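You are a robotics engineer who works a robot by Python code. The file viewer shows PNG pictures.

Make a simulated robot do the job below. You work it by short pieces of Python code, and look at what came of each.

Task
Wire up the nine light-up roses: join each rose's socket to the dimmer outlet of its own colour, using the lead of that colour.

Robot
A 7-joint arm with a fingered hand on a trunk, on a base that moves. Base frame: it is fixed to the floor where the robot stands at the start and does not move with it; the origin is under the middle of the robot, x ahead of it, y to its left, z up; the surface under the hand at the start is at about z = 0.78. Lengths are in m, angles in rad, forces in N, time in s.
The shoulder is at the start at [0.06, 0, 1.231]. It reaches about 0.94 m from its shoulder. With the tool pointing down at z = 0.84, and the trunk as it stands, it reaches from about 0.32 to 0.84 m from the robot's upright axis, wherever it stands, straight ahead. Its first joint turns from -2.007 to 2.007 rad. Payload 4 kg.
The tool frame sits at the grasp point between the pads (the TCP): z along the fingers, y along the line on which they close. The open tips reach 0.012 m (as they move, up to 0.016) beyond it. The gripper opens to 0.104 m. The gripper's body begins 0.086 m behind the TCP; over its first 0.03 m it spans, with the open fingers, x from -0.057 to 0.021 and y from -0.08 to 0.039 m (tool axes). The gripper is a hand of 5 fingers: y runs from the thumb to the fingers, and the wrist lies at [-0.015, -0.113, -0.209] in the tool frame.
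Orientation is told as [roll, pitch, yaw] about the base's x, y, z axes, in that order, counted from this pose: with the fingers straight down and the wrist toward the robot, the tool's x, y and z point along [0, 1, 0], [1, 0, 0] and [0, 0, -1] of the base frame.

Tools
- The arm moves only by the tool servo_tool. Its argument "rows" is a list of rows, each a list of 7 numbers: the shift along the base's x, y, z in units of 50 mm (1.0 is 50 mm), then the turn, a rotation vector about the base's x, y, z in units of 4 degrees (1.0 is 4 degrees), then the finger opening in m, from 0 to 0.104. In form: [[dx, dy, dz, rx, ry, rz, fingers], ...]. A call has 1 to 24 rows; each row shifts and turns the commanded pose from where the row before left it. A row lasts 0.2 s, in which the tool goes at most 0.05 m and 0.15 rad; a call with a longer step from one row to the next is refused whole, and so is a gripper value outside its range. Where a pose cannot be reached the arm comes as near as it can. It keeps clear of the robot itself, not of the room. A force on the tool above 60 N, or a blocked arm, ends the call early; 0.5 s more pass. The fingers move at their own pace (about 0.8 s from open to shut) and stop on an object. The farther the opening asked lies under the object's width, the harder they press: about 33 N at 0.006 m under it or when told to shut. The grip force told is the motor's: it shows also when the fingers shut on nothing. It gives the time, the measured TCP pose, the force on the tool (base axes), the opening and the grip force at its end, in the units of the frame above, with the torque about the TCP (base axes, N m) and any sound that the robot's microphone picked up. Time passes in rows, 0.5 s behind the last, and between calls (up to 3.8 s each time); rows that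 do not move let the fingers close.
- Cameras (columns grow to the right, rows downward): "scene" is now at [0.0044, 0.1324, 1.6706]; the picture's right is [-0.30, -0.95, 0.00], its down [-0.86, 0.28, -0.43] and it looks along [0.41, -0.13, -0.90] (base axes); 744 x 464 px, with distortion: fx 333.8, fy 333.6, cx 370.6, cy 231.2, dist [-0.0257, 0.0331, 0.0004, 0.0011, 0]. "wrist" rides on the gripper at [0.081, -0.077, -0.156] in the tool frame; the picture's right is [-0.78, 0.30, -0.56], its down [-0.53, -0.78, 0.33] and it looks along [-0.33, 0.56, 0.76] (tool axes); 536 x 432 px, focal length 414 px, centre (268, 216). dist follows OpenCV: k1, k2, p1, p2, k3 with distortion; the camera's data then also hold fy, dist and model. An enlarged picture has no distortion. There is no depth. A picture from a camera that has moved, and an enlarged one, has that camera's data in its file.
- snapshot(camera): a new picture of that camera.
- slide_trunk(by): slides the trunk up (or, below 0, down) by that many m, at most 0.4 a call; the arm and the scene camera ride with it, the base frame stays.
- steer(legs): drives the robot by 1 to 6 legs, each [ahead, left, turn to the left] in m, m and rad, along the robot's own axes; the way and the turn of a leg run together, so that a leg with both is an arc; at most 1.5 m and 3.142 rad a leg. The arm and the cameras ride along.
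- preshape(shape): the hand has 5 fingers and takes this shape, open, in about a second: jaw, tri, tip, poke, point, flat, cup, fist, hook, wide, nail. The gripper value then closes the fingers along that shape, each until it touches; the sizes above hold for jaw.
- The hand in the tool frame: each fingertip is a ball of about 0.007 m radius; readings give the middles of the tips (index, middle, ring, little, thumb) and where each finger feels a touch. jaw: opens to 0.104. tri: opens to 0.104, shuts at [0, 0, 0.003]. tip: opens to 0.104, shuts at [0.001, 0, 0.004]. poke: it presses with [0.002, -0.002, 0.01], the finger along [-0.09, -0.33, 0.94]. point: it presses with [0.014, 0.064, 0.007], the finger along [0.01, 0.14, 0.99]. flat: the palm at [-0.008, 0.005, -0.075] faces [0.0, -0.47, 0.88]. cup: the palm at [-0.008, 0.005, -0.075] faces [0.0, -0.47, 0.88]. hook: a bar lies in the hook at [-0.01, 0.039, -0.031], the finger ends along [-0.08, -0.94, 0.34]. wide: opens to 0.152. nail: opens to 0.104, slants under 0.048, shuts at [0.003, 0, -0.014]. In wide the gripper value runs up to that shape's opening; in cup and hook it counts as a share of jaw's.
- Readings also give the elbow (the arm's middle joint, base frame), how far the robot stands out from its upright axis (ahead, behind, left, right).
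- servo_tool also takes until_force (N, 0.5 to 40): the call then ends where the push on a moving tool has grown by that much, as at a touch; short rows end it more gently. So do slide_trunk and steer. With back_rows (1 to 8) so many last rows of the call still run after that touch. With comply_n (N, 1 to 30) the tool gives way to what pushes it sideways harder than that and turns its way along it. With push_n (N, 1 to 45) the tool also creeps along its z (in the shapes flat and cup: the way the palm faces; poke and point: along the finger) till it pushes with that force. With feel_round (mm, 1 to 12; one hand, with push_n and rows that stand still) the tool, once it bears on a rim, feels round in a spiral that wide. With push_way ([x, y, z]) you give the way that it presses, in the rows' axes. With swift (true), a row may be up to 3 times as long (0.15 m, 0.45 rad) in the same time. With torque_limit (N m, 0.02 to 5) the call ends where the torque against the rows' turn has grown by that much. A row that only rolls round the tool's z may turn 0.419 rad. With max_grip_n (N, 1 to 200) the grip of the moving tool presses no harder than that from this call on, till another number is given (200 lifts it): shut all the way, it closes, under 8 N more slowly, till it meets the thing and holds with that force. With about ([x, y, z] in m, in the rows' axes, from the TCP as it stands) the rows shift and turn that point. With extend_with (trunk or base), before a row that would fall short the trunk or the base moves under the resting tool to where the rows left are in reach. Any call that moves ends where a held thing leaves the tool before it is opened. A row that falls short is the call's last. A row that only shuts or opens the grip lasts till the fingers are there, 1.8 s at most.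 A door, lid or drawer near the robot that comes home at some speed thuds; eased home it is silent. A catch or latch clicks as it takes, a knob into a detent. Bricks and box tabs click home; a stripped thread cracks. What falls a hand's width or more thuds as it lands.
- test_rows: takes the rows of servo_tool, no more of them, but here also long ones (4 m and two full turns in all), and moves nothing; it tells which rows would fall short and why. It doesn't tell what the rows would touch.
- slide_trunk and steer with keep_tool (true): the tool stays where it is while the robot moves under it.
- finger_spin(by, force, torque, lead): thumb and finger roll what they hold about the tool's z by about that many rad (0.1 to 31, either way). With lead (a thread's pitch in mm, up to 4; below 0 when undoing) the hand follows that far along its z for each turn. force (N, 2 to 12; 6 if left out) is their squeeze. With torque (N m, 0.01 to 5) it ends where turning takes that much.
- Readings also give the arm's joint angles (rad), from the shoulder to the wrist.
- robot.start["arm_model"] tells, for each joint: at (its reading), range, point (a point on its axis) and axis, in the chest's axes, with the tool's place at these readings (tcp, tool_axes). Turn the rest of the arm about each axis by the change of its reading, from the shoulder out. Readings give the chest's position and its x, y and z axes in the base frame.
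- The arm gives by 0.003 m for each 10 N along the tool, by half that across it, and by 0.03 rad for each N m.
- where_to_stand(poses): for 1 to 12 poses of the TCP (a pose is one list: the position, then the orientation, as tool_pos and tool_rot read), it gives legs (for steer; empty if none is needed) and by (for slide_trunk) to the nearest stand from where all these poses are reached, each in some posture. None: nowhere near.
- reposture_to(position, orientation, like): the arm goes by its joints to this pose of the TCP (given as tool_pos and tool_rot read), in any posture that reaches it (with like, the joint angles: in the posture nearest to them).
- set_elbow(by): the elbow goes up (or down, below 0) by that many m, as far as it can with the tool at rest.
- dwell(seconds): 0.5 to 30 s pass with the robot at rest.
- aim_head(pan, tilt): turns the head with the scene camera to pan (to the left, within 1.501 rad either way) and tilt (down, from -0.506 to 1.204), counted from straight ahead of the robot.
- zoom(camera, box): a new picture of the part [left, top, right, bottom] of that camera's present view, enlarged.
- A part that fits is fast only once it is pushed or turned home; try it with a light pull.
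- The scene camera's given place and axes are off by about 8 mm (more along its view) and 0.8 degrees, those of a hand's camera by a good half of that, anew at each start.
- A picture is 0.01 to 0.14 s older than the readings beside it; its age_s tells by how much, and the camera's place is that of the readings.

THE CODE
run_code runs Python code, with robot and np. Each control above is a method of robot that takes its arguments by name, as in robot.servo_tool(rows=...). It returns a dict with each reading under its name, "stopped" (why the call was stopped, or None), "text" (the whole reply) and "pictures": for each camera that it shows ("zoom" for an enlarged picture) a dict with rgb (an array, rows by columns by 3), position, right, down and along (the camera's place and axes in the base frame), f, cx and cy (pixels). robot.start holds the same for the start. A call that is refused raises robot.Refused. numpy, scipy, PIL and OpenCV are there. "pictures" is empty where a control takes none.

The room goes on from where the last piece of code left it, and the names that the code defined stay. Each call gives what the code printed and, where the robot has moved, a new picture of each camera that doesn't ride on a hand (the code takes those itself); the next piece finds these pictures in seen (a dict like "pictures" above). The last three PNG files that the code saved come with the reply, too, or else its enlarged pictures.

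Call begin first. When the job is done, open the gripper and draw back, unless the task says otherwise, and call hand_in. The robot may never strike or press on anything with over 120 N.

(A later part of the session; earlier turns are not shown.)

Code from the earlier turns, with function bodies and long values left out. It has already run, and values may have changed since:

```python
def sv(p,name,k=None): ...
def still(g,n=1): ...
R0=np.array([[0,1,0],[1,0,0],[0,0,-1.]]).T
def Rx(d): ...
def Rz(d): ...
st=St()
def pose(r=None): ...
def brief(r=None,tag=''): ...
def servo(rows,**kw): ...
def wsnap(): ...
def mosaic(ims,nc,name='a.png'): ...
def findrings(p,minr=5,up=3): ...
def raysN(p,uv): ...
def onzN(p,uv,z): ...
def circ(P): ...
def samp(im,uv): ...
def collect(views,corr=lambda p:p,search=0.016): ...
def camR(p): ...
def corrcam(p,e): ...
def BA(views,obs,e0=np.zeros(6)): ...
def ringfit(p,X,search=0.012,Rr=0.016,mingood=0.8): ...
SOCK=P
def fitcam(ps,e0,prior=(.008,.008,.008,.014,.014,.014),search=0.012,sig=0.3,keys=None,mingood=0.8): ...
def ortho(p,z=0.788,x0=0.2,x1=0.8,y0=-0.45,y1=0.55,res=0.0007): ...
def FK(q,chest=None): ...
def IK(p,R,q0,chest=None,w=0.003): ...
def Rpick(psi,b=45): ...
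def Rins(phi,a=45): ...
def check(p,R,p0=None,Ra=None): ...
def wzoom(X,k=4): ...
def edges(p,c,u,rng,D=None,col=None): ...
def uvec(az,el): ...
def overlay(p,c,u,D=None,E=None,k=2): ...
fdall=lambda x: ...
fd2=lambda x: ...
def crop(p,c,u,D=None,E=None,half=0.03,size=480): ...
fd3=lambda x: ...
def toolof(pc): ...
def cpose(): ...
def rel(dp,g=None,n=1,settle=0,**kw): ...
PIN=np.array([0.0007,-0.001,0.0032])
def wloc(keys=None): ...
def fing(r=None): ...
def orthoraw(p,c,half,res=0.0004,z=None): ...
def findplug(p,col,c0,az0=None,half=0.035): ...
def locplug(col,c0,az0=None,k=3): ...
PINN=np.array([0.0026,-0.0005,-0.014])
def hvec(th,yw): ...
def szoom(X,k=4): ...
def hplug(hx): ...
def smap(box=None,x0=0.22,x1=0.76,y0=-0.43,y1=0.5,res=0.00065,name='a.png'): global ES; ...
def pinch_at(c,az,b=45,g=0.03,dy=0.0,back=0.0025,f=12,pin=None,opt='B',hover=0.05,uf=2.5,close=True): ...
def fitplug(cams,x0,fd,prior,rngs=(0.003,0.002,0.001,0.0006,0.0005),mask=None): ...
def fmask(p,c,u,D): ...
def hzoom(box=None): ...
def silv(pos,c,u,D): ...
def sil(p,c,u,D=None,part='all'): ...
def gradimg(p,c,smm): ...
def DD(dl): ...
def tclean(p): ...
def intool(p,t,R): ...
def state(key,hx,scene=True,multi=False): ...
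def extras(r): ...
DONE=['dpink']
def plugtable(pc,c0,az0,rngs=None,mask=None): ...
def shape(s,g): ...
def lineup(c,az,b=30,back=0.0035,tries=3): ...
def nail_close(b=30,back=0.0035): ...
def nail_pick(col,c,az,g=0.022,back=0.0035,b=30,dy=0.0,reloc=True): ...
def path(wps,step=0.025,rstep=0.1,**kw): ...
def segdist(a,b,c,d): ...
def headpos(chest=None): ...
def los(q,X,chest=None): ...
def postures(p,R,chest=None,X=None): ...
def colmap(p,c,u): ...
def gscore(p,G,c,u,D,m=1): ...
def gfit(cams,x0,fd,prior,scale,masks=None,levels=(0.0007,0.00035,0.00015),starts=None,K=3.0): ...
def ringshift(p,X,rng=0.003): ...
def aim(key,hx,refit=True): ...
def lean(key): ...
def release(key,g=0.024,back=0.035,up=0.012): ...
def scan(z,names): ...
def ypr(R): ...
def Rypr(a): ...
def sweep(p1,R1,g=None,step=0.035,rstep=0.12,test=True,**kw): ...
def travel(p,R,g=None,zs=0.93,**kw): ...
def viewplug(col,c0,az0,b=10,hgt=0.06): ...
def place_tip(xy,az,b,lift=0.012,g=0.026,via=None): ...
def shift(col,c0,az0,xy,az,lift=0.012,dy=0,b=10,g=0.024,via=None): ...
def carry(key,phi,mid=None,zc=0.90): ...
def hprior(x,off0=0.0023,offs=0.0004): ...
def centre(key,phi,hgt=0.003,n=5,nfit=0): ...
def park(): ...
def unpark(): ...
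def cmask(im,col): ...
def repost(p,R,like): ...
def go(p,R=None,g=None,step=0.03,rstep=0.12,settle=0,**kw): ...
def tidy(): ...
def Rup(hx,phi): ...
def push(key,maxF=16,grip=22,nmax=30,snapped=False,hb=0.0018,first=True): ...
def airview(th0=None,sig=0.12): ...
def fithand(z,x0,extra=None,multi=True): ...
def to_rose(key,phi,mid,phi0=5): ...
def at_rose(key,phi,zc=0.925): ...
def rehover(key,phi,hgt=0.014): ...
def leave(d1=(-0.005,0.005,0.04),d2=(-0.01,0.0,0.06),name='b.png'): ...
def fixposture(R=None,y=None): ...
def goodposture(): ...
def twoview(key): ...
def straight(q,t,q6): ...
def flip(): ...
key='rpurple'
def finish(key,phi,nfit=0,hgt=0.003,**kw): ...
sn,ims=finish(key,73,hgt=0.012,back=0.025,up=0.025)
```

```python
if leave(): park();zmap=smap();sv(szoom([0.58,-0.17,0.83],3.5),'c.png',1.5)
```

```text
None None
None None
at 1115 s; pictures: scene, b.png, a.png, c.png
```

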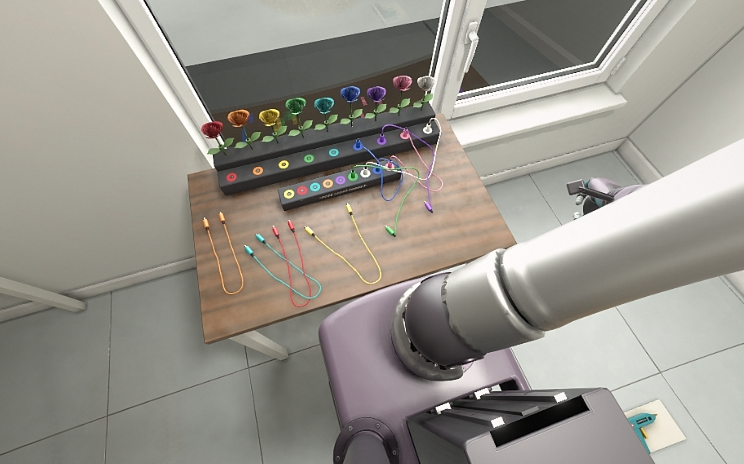

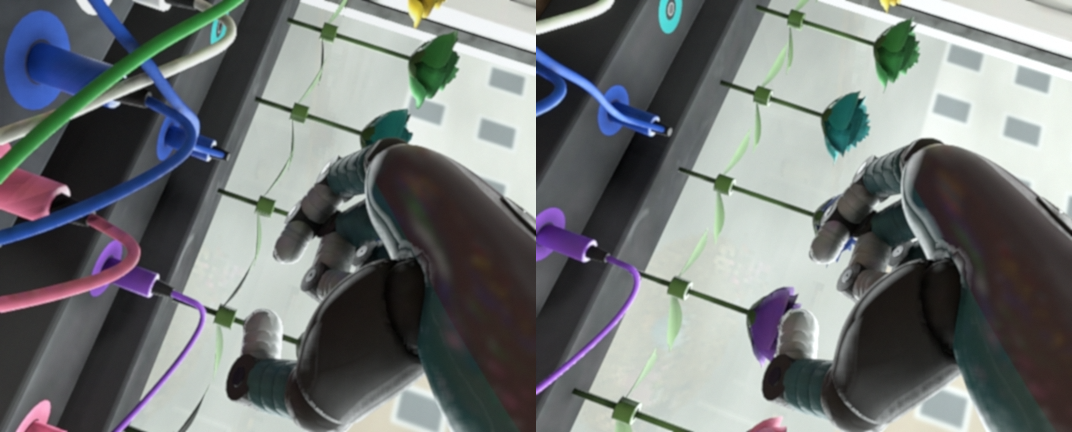

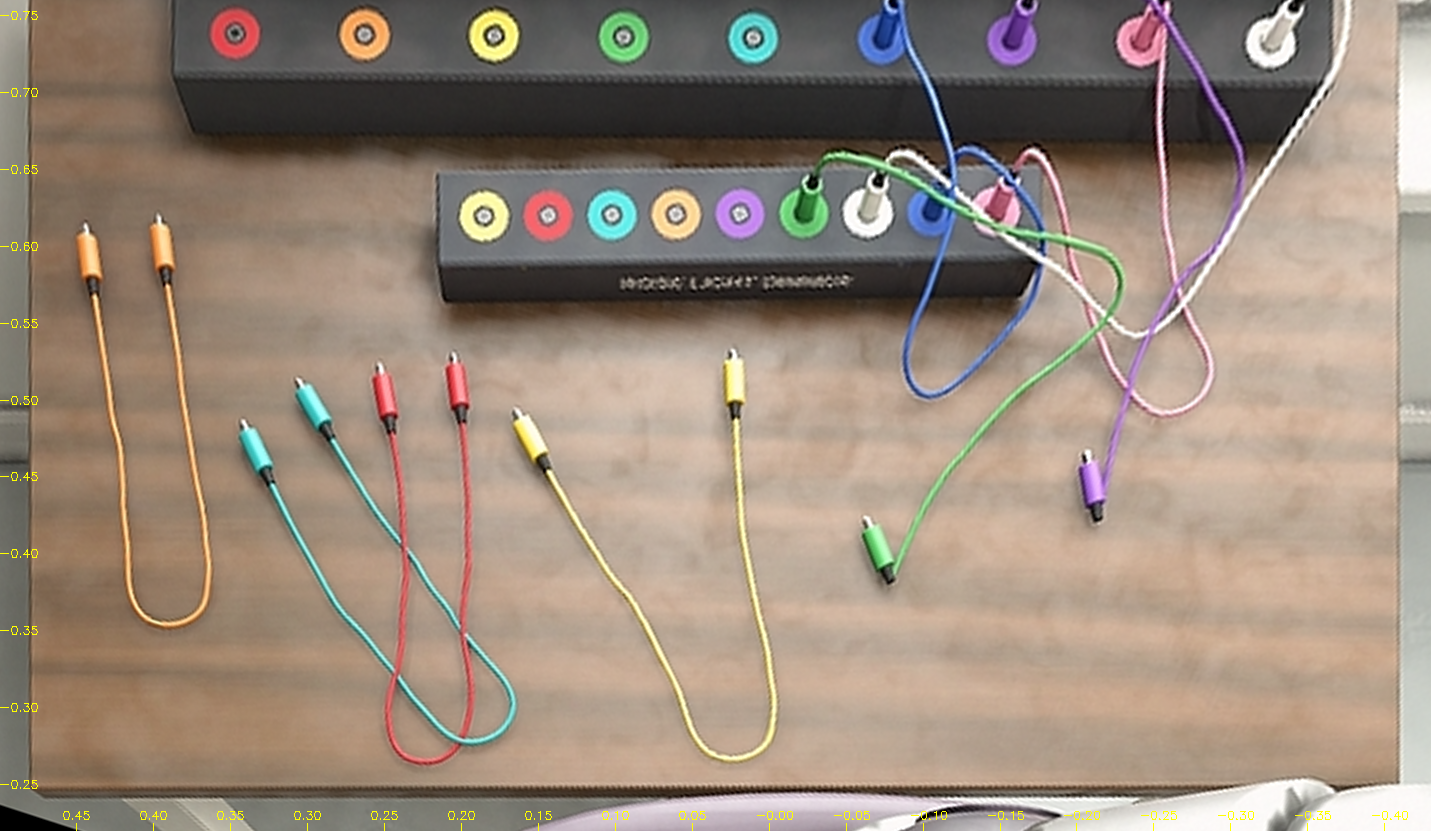

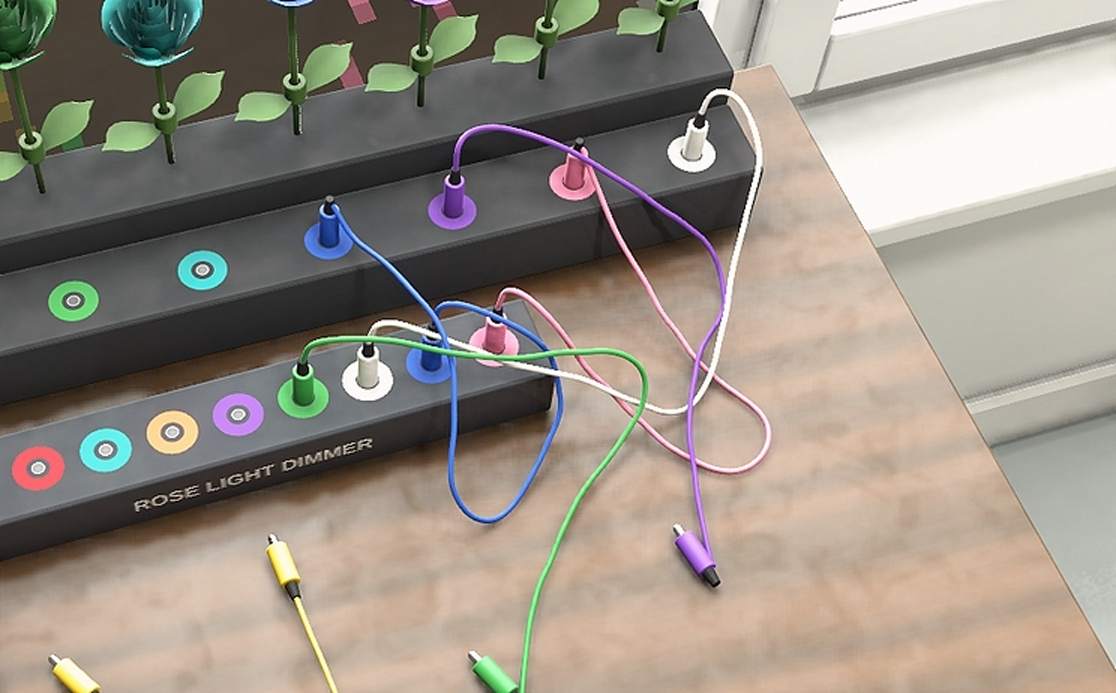

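```python
import inspect
names=[k for k,v in globals().items() if inspect.isfunction(v)]
print(names)
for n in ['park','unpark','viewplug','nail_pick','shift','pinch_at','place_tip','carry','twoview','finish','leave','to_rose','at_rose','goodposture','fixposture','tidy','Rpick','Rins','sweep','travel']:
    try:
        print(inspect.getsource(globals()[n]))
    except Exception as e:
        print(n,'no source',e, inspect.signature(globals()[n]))
smap()
print(DONE)
```

```text
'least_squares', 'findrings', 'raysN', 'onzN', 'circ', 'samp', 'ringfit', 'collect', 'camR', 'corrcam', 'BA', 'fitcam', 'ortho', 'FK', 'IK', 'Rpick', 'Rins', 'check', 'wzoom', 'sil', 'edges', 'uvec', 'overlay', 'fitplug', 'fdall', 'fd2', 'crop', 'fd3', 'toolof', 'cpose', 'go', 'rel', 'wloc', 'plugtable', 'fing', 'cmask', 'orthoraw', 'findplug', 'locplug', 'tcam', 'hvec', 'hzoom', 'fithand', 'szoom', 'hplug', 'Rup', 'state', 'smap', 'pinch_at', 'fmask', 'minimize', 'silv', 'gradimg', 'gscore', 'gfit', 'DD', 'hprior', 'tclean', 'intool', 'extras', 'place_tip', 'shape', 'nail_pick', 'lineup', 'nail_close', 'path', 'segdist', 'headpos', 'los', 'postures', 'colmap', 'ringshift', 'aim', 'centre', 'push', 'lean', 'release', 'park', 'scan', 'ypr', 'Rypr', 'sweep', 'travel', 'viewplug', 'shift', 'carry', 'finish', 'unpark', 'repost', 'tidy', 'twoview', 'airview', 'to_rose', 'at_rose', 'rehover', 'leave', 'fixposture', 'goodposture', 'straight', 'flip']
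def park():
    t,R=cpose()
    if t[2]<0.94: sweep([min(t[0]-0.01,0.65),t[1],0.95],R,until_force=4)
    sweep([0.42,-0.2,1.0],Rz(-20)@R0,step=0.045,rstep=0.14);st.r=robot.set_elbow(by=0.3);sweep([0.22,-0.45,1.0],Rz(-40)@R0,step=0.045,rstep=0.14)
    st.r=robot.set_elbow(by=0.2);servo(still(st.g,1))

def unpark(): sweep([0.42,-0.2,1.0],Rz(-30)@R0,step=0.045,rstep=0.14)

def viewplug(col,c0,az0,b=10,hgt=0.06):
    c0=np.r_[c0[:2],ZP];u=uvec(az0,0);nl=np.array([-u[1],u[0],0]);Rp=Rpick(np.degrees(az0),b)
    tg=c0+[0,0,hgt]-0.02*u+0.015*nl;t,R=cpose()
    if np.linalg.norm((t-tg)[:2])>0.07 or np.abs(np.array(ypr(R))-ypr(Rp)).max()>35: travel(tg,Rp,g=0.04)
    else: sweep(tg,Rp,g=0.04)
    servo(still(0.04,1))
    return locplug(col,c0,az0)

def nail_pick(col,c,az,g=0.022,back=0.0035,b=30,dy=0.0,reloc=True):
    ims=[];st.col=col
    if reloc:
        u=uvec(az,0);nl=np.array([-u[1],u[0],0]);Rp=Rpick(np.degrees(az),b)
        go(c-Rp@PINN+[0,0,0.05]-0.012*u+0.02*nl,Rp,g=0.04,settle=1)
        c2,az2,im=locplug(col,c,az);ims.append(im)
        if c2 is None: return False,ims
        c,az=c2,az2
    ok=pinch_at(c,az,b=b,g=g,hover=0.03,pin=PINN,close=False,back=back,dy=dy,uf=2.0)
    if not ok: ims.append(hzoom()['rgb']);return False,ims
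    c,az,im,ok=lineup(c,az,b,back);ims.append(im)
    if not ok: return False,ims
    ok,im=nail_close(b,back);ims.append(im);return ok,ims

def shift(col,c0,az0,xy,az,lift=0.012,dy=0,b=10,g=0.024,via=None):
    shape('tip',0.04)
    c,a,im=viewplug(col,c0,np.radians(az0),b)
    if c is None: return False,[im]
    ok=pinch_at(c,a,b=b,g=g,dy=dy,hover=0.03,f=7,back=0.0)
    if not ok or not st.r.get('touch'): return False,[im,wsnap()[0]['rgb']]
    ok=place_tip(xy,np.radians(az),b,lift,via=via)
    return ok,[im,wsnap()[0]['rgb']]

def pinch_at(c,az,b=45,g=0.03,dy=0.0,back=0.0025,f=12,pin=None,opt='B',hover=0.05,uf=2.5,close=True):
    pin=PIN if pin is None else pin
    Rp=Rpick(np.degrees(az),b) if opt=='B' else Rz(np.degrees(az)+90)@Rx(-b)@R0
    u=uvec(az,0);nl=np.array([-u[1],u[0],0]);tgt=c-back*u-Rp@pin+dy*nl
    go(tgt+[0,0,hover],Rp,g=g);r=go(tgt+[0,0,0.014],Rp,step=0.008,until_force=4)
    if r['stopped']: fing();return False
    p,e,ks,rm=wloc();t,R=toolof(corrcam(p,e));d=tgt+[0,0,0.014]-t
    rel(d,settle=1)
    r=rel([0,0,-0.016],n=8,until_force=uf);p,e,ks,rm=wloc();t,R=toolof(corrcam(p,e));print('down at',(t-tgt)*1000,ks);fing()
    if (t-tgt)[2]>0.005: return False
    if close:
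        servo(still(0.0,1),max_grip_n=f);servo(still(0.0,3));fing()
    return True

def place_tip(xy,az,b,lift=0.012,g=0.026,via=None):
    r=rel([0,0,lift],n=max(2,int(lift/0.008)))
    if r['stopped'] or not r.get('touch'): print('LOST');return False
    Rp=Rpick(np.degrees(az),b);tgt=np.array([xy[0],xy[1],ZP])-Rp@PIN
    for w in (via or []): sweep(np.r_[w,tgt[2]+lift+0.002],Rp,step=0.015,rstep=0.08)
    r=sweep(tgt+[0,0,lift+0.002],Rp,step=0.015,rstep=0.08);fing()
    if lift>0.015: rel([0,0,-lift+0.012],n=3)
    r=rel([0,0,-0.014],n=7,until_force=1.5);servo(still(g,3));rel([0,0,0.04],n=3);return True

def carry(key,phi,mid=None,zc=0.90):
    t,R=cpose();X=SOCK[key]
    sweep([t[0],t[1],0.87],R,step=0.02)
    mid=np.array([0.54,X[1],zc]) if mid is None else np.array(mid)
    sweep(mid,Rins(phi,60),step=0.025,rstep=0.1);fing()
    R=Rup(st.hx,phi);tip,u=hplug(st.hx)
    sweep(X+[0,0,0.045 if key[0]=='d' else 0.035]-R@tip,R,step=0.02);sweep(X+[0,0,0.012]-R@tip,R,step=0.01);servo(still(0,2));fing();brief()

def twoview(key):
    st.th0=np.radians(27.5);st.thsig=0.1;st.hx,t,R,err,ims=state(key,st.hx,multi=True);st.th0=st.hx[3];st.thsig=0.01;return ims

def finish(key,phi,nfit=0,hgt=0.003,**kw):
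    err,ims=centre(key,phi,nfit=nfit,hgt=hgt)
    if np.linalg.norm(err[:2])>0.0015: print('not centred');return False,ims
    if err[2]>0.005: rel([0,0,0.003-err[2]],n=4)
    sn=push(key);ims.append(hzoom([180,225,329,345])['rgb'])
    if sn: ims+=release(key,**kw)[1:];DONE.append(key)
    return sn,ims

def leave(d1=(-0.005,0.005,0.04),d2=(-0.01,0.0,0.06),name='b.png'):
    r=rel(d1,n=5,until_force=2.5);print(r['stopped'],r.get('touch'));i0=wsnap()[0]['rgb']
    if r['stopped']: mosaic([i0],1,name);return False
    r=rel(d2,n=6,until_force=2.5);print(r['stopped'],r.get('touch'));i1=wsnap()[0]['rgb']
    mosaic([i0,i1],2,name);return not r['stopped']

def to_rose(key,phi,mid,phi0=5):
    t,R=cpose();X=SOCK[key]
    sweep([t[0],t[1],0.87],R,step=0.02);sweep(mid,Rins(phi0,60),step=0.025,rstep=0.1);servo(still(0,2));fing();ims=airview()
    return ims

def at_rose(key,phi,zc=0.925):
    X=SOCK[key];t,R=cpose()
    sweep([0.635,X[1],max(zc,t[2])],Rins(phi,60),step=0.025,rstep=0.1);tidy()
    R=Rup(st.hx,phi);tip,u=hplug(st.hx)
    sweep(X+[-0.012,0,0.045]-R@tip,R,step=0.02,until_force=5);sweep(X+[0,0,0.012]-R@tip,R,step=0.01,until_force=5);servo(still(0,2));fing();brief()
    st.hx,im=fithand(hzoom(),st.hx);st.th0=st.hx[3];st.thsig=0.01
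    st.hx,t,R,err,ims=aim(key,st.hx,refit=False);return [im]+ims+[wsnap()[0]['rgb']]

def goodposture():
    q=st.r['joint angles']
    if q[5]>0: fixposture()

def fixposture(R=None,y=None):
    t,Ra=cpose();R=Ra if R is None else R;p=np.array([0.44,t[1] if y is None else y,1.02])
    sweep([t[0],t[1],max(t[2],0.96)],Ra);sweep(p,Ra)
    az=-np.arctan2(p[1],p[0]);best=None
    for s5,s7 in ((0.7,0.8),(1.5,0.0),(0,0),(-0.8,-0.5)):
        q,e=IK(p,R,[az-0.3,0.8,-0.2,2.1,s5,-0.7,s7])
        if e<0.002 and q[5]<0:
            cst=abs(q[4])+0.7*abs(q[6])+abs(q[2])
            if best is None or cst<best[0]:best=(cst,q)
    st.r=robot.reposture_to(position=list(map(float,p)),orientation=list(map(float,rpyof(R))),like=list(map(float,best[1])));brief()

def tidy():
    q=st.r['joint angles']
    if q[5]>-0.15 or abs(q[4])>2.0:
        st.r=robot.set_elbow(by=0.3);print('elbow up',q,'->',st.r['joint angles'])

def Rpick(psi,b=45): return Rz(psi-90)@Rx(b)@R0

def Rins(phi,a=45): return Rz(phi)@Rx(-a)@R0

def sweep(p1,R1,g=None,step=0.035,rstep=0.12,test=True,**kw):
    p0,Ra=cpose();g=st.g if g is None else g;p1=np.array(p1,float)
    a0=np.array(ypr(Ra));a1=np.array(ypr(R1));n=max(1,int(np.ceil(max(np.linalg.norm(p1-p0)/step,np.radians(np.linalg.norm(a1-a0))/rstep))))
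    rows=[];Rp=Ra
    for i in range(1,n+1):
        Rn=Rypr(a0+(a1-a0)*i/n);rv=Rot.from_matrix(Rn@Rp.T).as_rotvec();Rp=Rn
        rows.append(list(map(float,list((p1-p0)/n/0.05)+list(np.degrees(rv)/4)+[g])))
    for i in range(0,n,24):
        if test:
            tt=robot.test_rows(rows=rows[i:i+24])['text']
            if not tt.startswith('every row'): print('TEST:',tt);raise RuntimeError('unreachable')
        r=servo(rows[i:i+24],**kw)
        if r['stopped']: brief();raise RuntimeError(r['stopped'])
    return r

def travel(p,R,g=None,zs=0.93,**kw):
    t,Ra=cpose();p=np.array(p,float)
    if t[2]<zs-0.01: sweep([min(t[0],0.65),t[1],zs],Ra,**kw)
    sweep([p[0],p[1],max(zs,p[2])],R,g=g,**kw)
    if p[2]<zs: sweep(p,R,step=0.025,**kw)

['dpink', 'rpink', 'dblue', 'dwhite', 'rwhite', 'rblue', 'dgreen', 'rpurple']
at 1115 s; pictures: a.png
```

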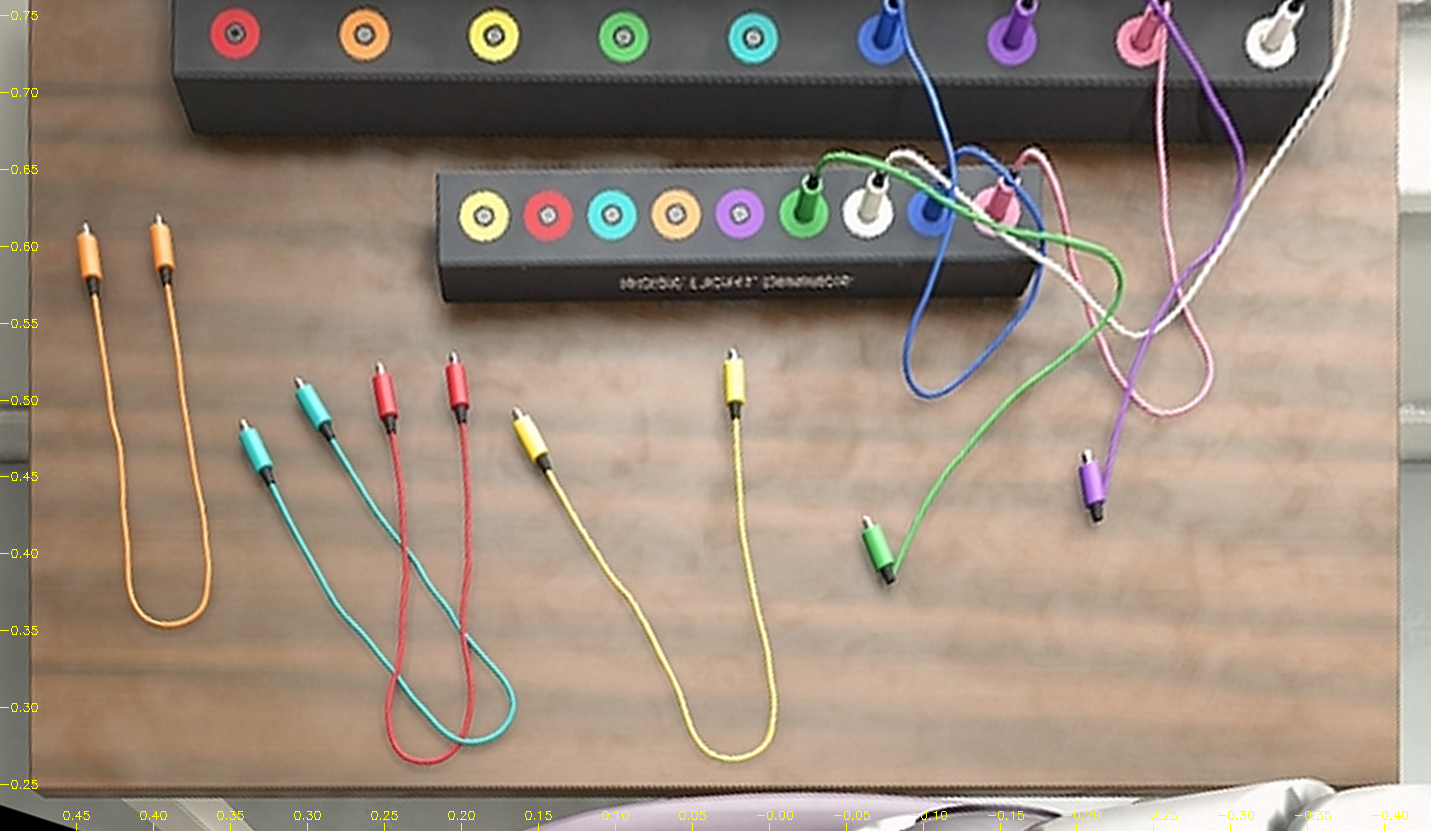

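```python
print(PIN,PINN)
sv(szoom([0.47,-0.2,0.8],4),'a.png',1.5)
```

```text
[ 0.0007 -0.001   0.0032] [ 0.0026 -0.0005 -0.014 ]
at 1115 s; pictures: a.png
```

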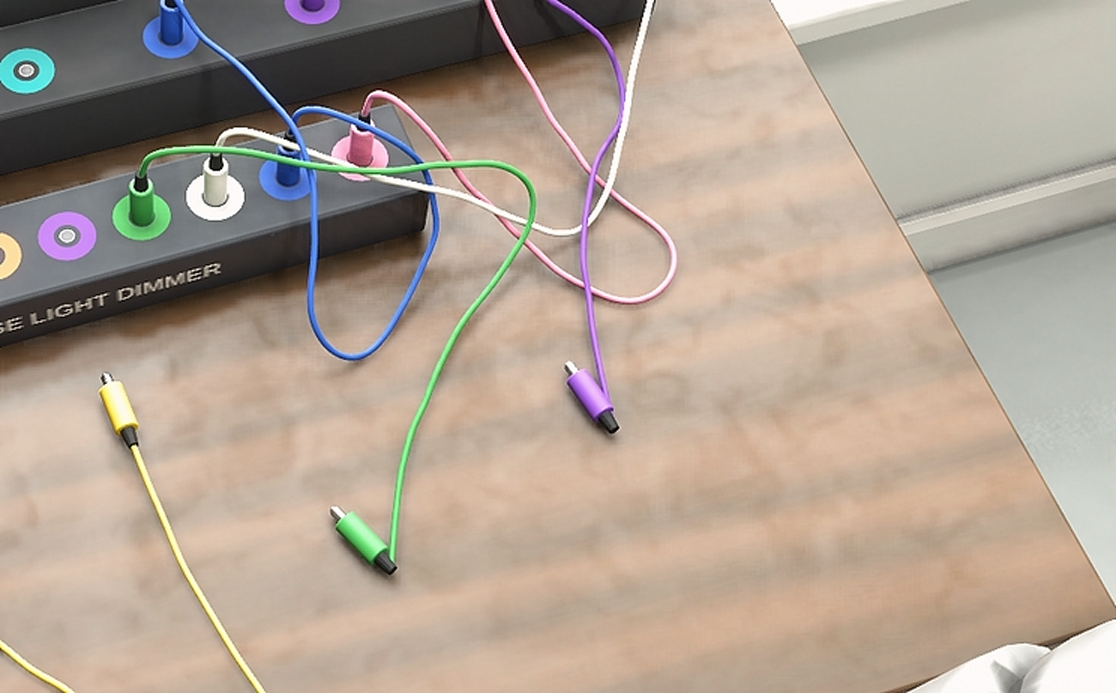

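```python
unpark();shape('tip',0.04)
c,az,im=viewplug('purple',[0.446,-0.209],np.radians(10),10);brief()
mosaic([im,wsnap()[0]['rgb']],2,'a.png')
```

```text
plug purple [ 0.4431 -0.2105  0.7876] az 10.2 inl 50.3 seed [ 0.4436 -0.2122] 6.4 area 421 rings 0
 t 1124.5 p [0.4243, -0.1994, 0.8473] rot [0.17, 0.007, -1.389] F [0.05, 0.61, -0.05] op 0.0409 gf 0.1 q [-0.466, 1.382, -0.801, 2.077, 2.751, 0.342, -1.012]
at 1125 s; pictures: scene, a.png
```

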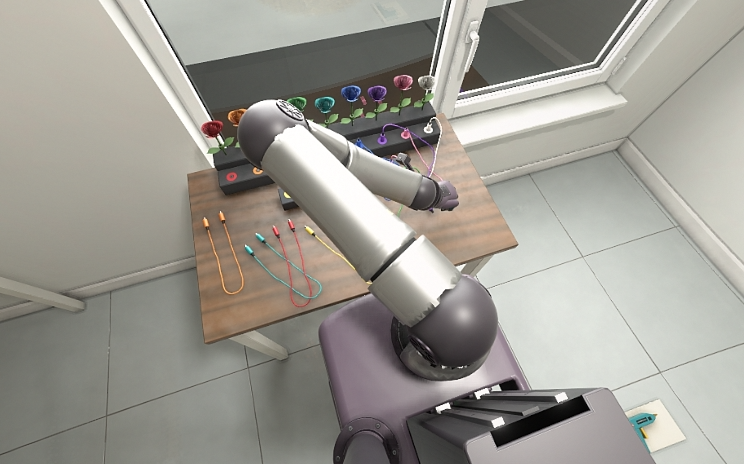

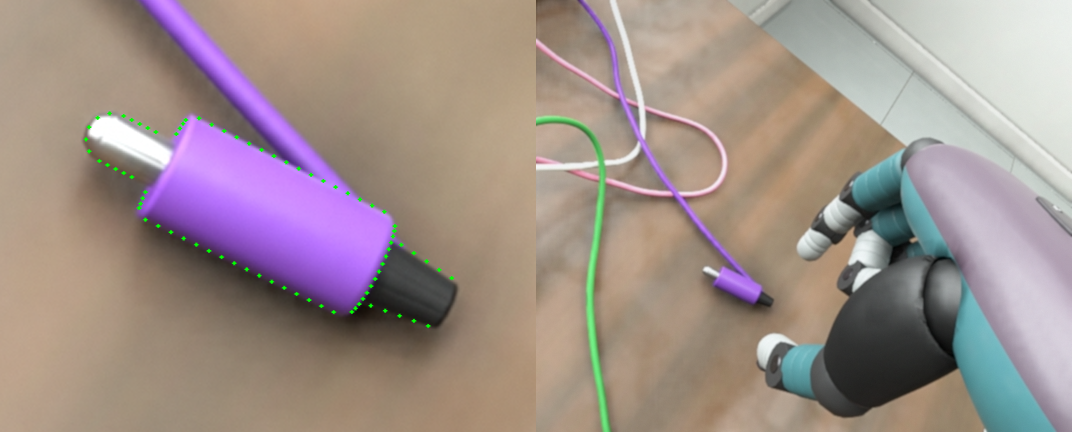

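```python
goodposture()
c,az,im=viewplug('purple',c,az,10);brief()
if st.r['joint angles'][5]<0:
    ok=pinch_at(c,az,b=10,g=0.028,dy=-0.002,hover=0.03,f=7,back=-0.003)
    i1=wsnap()[0]['rgb'];i2=hzoom()['rgb']
    mosaic([im,i1,i2],3,'a.png');print(ok)
```

```text
t 1128.8 p [0.4401, -0.2007, 1.0204] rot [0.165, 0.006, -1.39] F [-0.7, 0.8, -0.2] op 0.0409 gf 0.0 q [0.319, 0.497, 0.014, 2.175, 1.578, -0.489, -0.56] 
plug purple [ 0.4436 -0.2092  0.7876] az 10.1 inl 49.0 seed [ 0.4438 -0.2109] 7.6 area 409 rings 0
 t 1130.6 p [0.4193, -0.2011, 0.8481] rot [0.175, 0.0, -1.389] F [-0.21, -0.22, 0.05] op 0.0409 gf 0.1 q [0.403, 1.059, 0.073, 2.091, 0.84, -0.721, 0.227] 
down at [-0.4123 -1.1812  2.6667] []
op 0.0266 gf 0.0 idx [-0.0005, 0.0204, 0.0042] th [-0.0002, -0.0216, 0.0031] touch None
op 0.0047 gf 6.8 idx [0.0012, 0.0092, 0.0037] th [-0.0007, -0.0107, 0.0036] touch [[0.0009, 0.0061, 0.0051], None, None, None, [-0.0001, -0.0061, 0.0056]]
True
at 1138 s; pictures: scene, a.png
```

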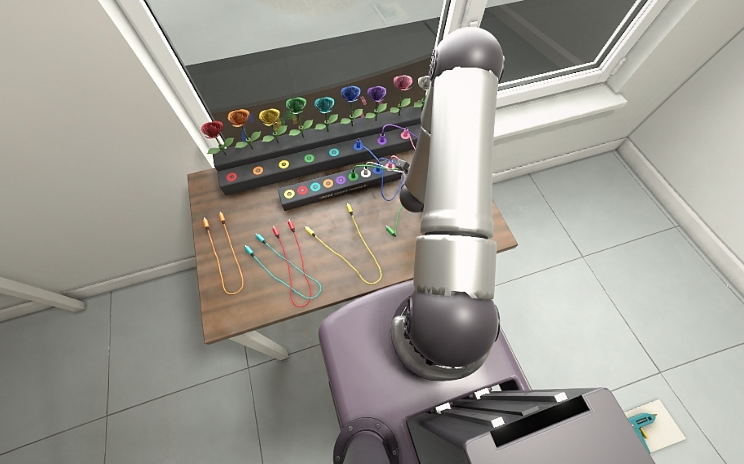

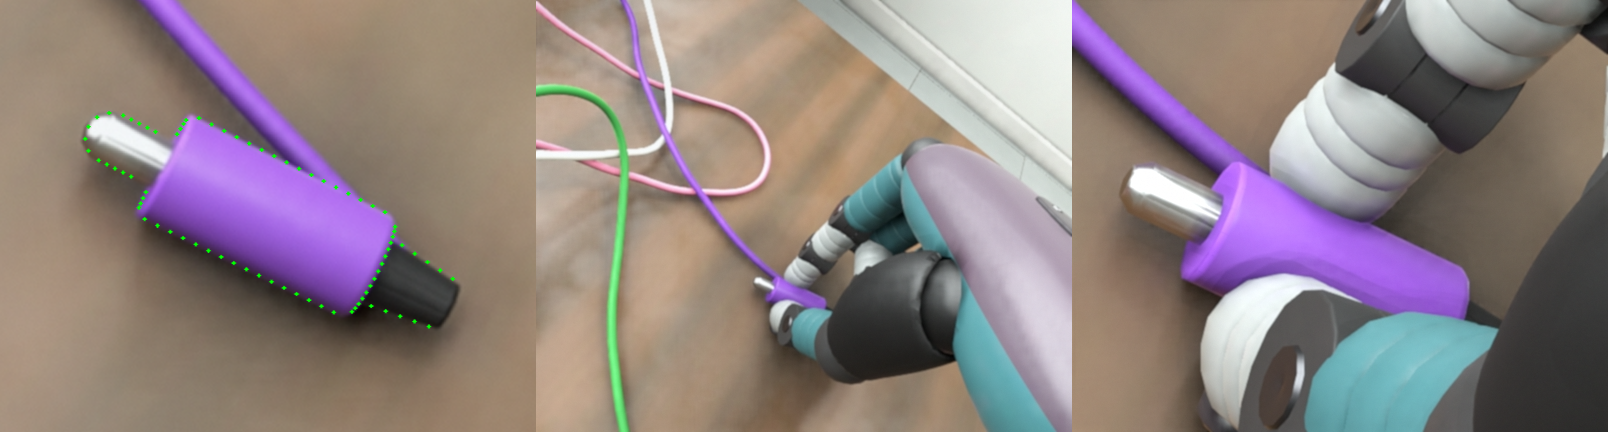

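```python
ok=place_tip([0.445,-0.19],np.radians(85),10,lift=0.012)
i0=wsnap()[0]['rgb']
shape('nail',0.04)
c,az,im=viewplug('purple',[0.445,-0.19],np.radians(85),30);brief()
mosaic([i0,im,wsnap()[0]['rgb']],3,'a.png')
```

```text
op 0.005 gf 7.4 idx [0.0012, 0.0092, 0.0037] th [-0.0007, -0.0107, 0.0036] touch [[0.0004, 0.0059, 0.0053], None, None, None, [-0.0004, -0.0067, 0.0049]]
plug purple [ 0.4451 -0.1918  0.7876] az 87.7 inl 53.3 seed [ 0.4453 -0.1914] 88.6 area 344 rings 3
 t 1152.8 p [0.4278, -0.2094, 0.8443] rot [0.527, -0.007, -0.086] F [0.32, -0.18, 0.65] op 0.041 gf 0.1 q [1.138, 1.211, 0.257, 1.745, -1.829, -0.597, 1.103]
at 1153 s; pictures: scene, a.png
```

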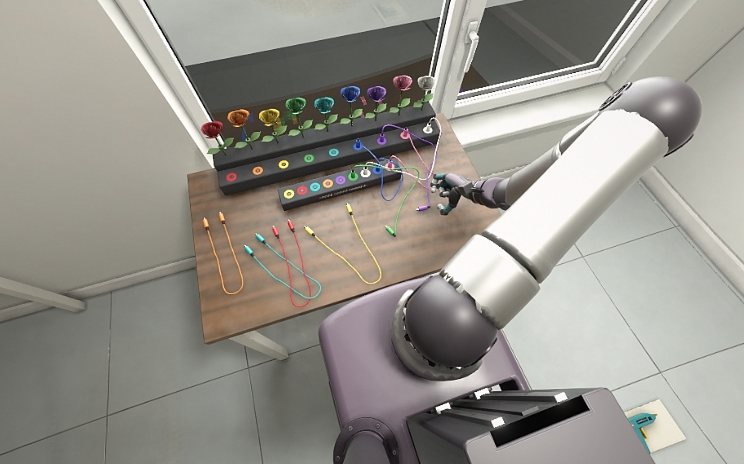

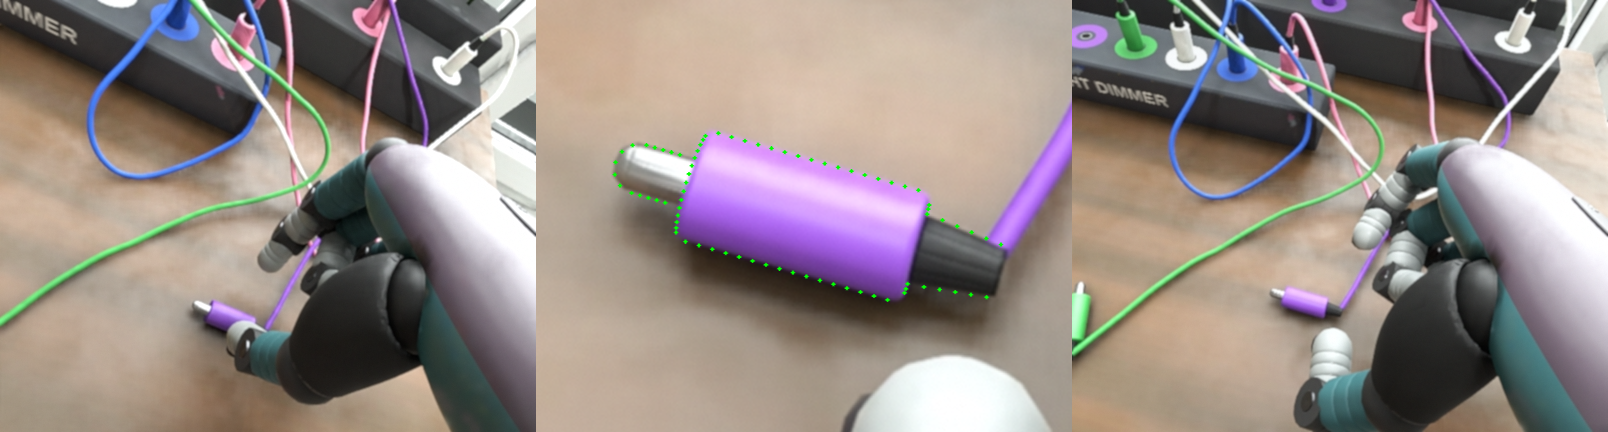

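```python
tidy();st.thsig=0.02
ok,ims=nail_pick('purple',c,az,reloc=False,g=0.021,back=0.003);print(ok);brief()
mosaic(ims+[wsnap()[0]['rgb']],3,'a.png')
```

```text
down at [ 0.8629 -0.7292  0.4044] []
op 0.0202 gf 0.0 idx [0.0032, 0.017, -0.0124] th [0.0025, -0.0181, -0.0148] touch None
lineup: along -0.4 left 0.8 yaw 0.0 score 73.0
op 0.0057 gf 12.4 idx [0.0036, 0.0083, -0.0137] th [0.003, -0.0125, -0.0149] touch [[0.0029, 0.0041, -0.013], None, None, None, [0.0023, -0.0087, -0.0129]]
inhand c [  4.5  -1.7 -11.1] th 28.7 yw -2.4 dl 0.05 tip [24.  -2.6 -0.4] score 42.9 prior [-0.3 -0.2 -0.4 -1.1  0.3]
True
 t 1162.4 p [0.4457, -0.1905, 0.7967] rot [0.523, -0.005, -0.04] F [-0.7, 0.3, -0.5] op 0.0057 gf 12.4 q [1.08, 1.347, 0.265, 1.642, -1.81, -0.571, 1.051]
at 1162 s; pictures: scene, a.png
```

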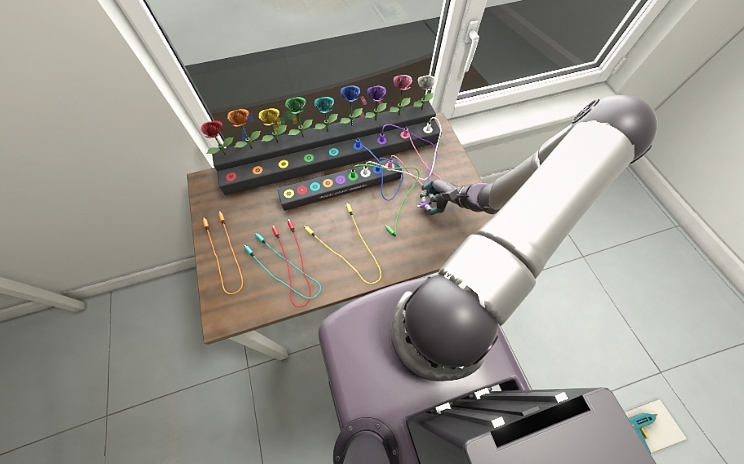

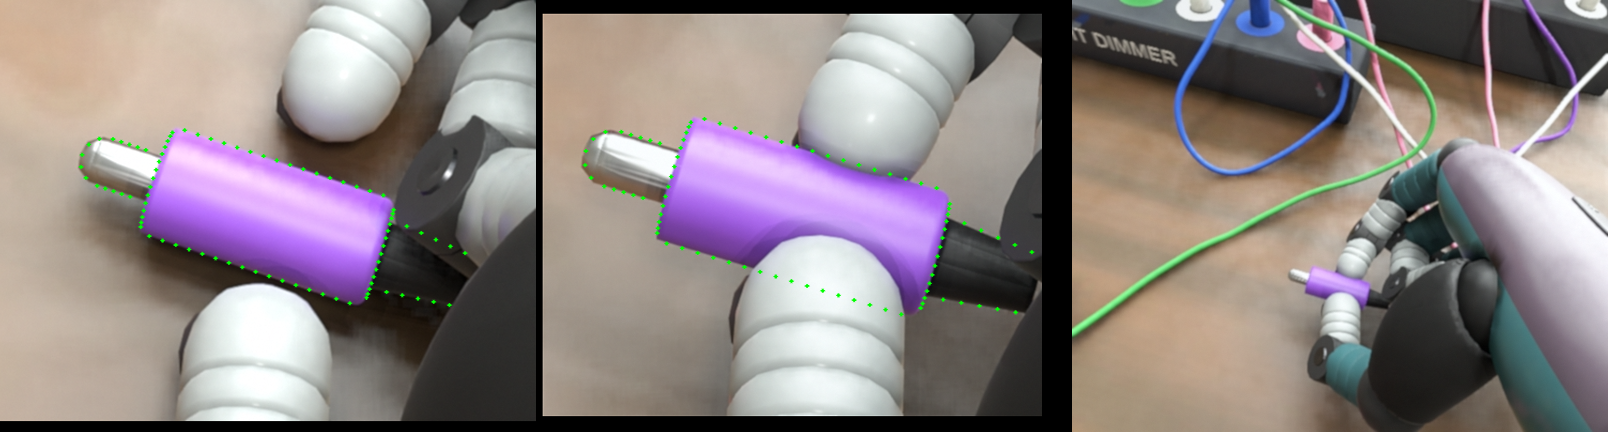

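```python
key='dpurple'
t,R=cpose()
sweep([t[0]-0.005,t[1],0.90],R,step=0.02)
sweep([0.45,-0.10,0.94],Rins(5,10),step=0.025,rstep=0.1);brief();tidy()
i0=wsnap()[0]['rgb']
sweep([0.5,0.02,0.93],Rins(12,60),step=0.025,rstep=0.1);brief();fing();tidy()
i1=wsnap()[0]['rgb']
ims=airview()
mosaic([i0,i1]+ims,2,'a.png')
```

```text
t 1167.0 p [0.4488, -0.0999, 0.9371] rot [-0.174, -0.001, 0.091] F [0.3, 0.2, 0.5] op 0.0056 gf 12.1 q [0.251, 0.717, -0.07, 2.258, -0.288, -0.513, -0.136] 
 t 1169.4 p [0.499, 0.0207, 0.9294] rot [-1.049, -0.004, 0.209] F [0.1, 0.6, -1.4] op 0.0055 gf 12.1 q [-1.03, 1.199, -0.536, 1.997, 1.41, -0.672, -1.15] 
op 0.0055 gf 12.1 idx [0.0036, 0.0083, -0.0137] th [0.0044, -0.0128, -0.0163] touch [[0.0031, 0.0039, -0.0114], None, None, None, [0.005, -0.0079, -0.0133]]
inhand c [  5.7  -1.9 -11.5] th 24.9 yw 0.1 dl -0.04 tip [25.8 -1.9 -2.1] score 46.0 prior [-0.5  0.5  0.  -0.5 -0.3]
rings 8 18
at 1171 s; pictures: scene, a.png
```

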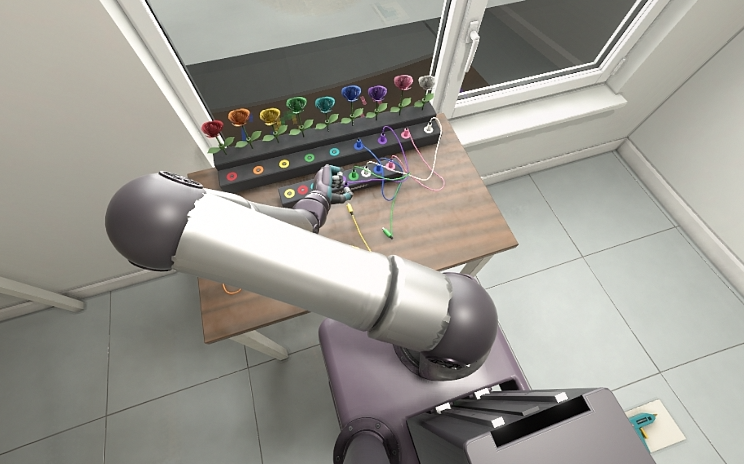

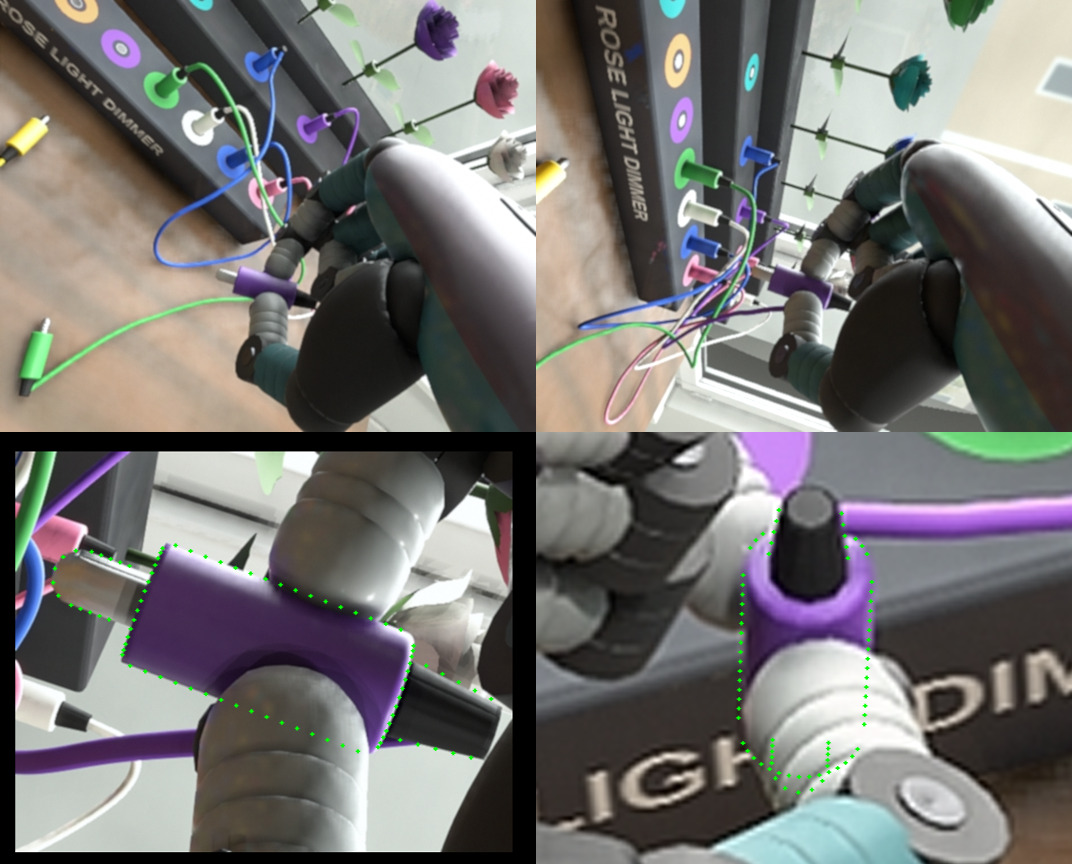

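```python
X=SOCK[key];R=Rup(st.hx,12);tip,u=hplug(st.hx)
sweep(X+[-0.02,0.01,0.06]-R@tip,R,step=0.02);sweep(X+[0,0,0.04]-R@tip,R,step=0.02);sweep(X+[0,0,0.012]-R@tip,R,step=0.01,until_force=5);servo(still(0,2));fing();brief()
ims=twoview(key)
mosaic(ims+[wsnap()[0]['rgb']],2,'a.png')
```

```text
op 0.0052 gf 12.4 idx [0.0036, 0.0083, -0.0137] th [0.0025, -0.0125, -0.0152] touch [[0.0021, 0.0037, -0.0117], None, None, None, [0.0032, -0.0086, -0.013]]
 t 1176.4 p [0.6017, 0.0098, 0.8568] rot [-1.101, 0.003, 0.208] F [-0.27, 0.03, -0.27] op 0.0052 gf 12.4 q [-0.819, 1.459, -0.529, 1.557, 1.518, -0.663, -1.381] 
inhand c [  5.5  -1.8 -10.9] th 24.8 yw -1.5 dl -0.22 tip [25.7 -2.4 -1.6] score 41.1 prior [-0.5 -0.4 -0.3 -0.5 -1.4]
tip-socket mm [ 0.1 -1.1 13.4] axis [-0.036  0.031 -0.999] rings 8 0.22 14
at 1176 s; pictures: scene, a.png
```

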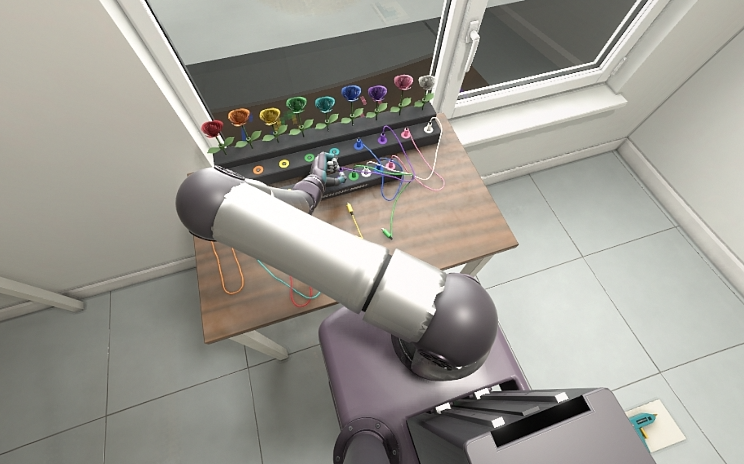

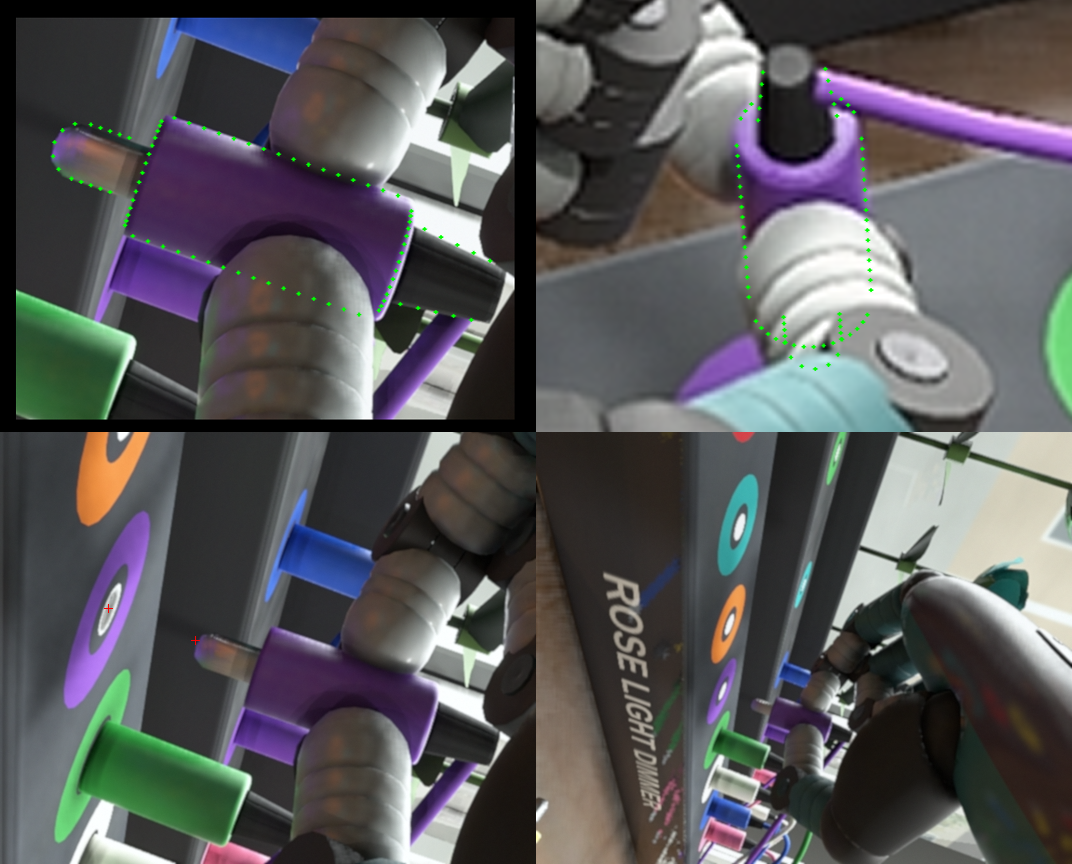

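```python
sn,ims=finish(key,12);print(sn,DONE)
mosaic(ims,3,'a.png')
```

```text
tip-socket mm [ 0.1 -0.9 13.4] axis [-0.037  0.03  -0.999] ringshift mm [0.3 0.8] q 0.33
tip-socket mm [-1.2  0.4  4.7] axis [-0.007  0.036 -0.999] ringshift mm [-0.1 -0.8] q 0.34
tip-socket mm [-0.4 -0.3  2.8] axis [-0.009  0.035 -0.999] ringshift mm [-0.  -0.5] q 0.32
-0.7:(-0.1 0.1 -0.1) -0.8:(-0.1 -0.1 -0.1) -2.6:(0.0 -0.5 1.3) -3.3:(-0.6 -0.9 1.8) -3.3:(-0.8 -0.6 2.1) -5.8:(-0.1 -1.2 2.4) -5.7:(-0.4 -1.0 2.4) -5.9:(-0.5 -2.6 5.4) -6.1:(-1.4 -1.9 6.9) -7.2:(-1.8 -2.2 7.2) -7.4:(-1.4 -2.2 9.2) -7.7:(-2.3 -1.0 9.1) -7.9:(-1.3 -1.4 9.6) -9.5:(-0.9 -1.5 10.9) -12.0:(-0.5 -1.4 9.4) -12.5:(-0.9 -0.6 8.2)*snap -12.6:(-1.1 -1.5 8.7) -12.7:(-0.8 -2.7 10.5) -13.6:(-0.0 -2.8 13.6)
op 0.0038 gf 22.1 idx [0.0043, 0.0081, -0.0128] th [0.0026, -0.0137, -0.0157] touch [[0.003, 0.0033, -0.0106], None, None, None, [0.0036, -0.0085, -0.0101]]
pull [4.11, 2.47, 2.16, 2.23, -0.21, -1.66]
withdrawn None None
True ['dpink', 'rpink', 'dblue', 'dwhite', 'rwhite', 'rblue', 'dgreen', 'rpurple', 'dpurple']
at 1205 s; pictures: scene, a.png
```

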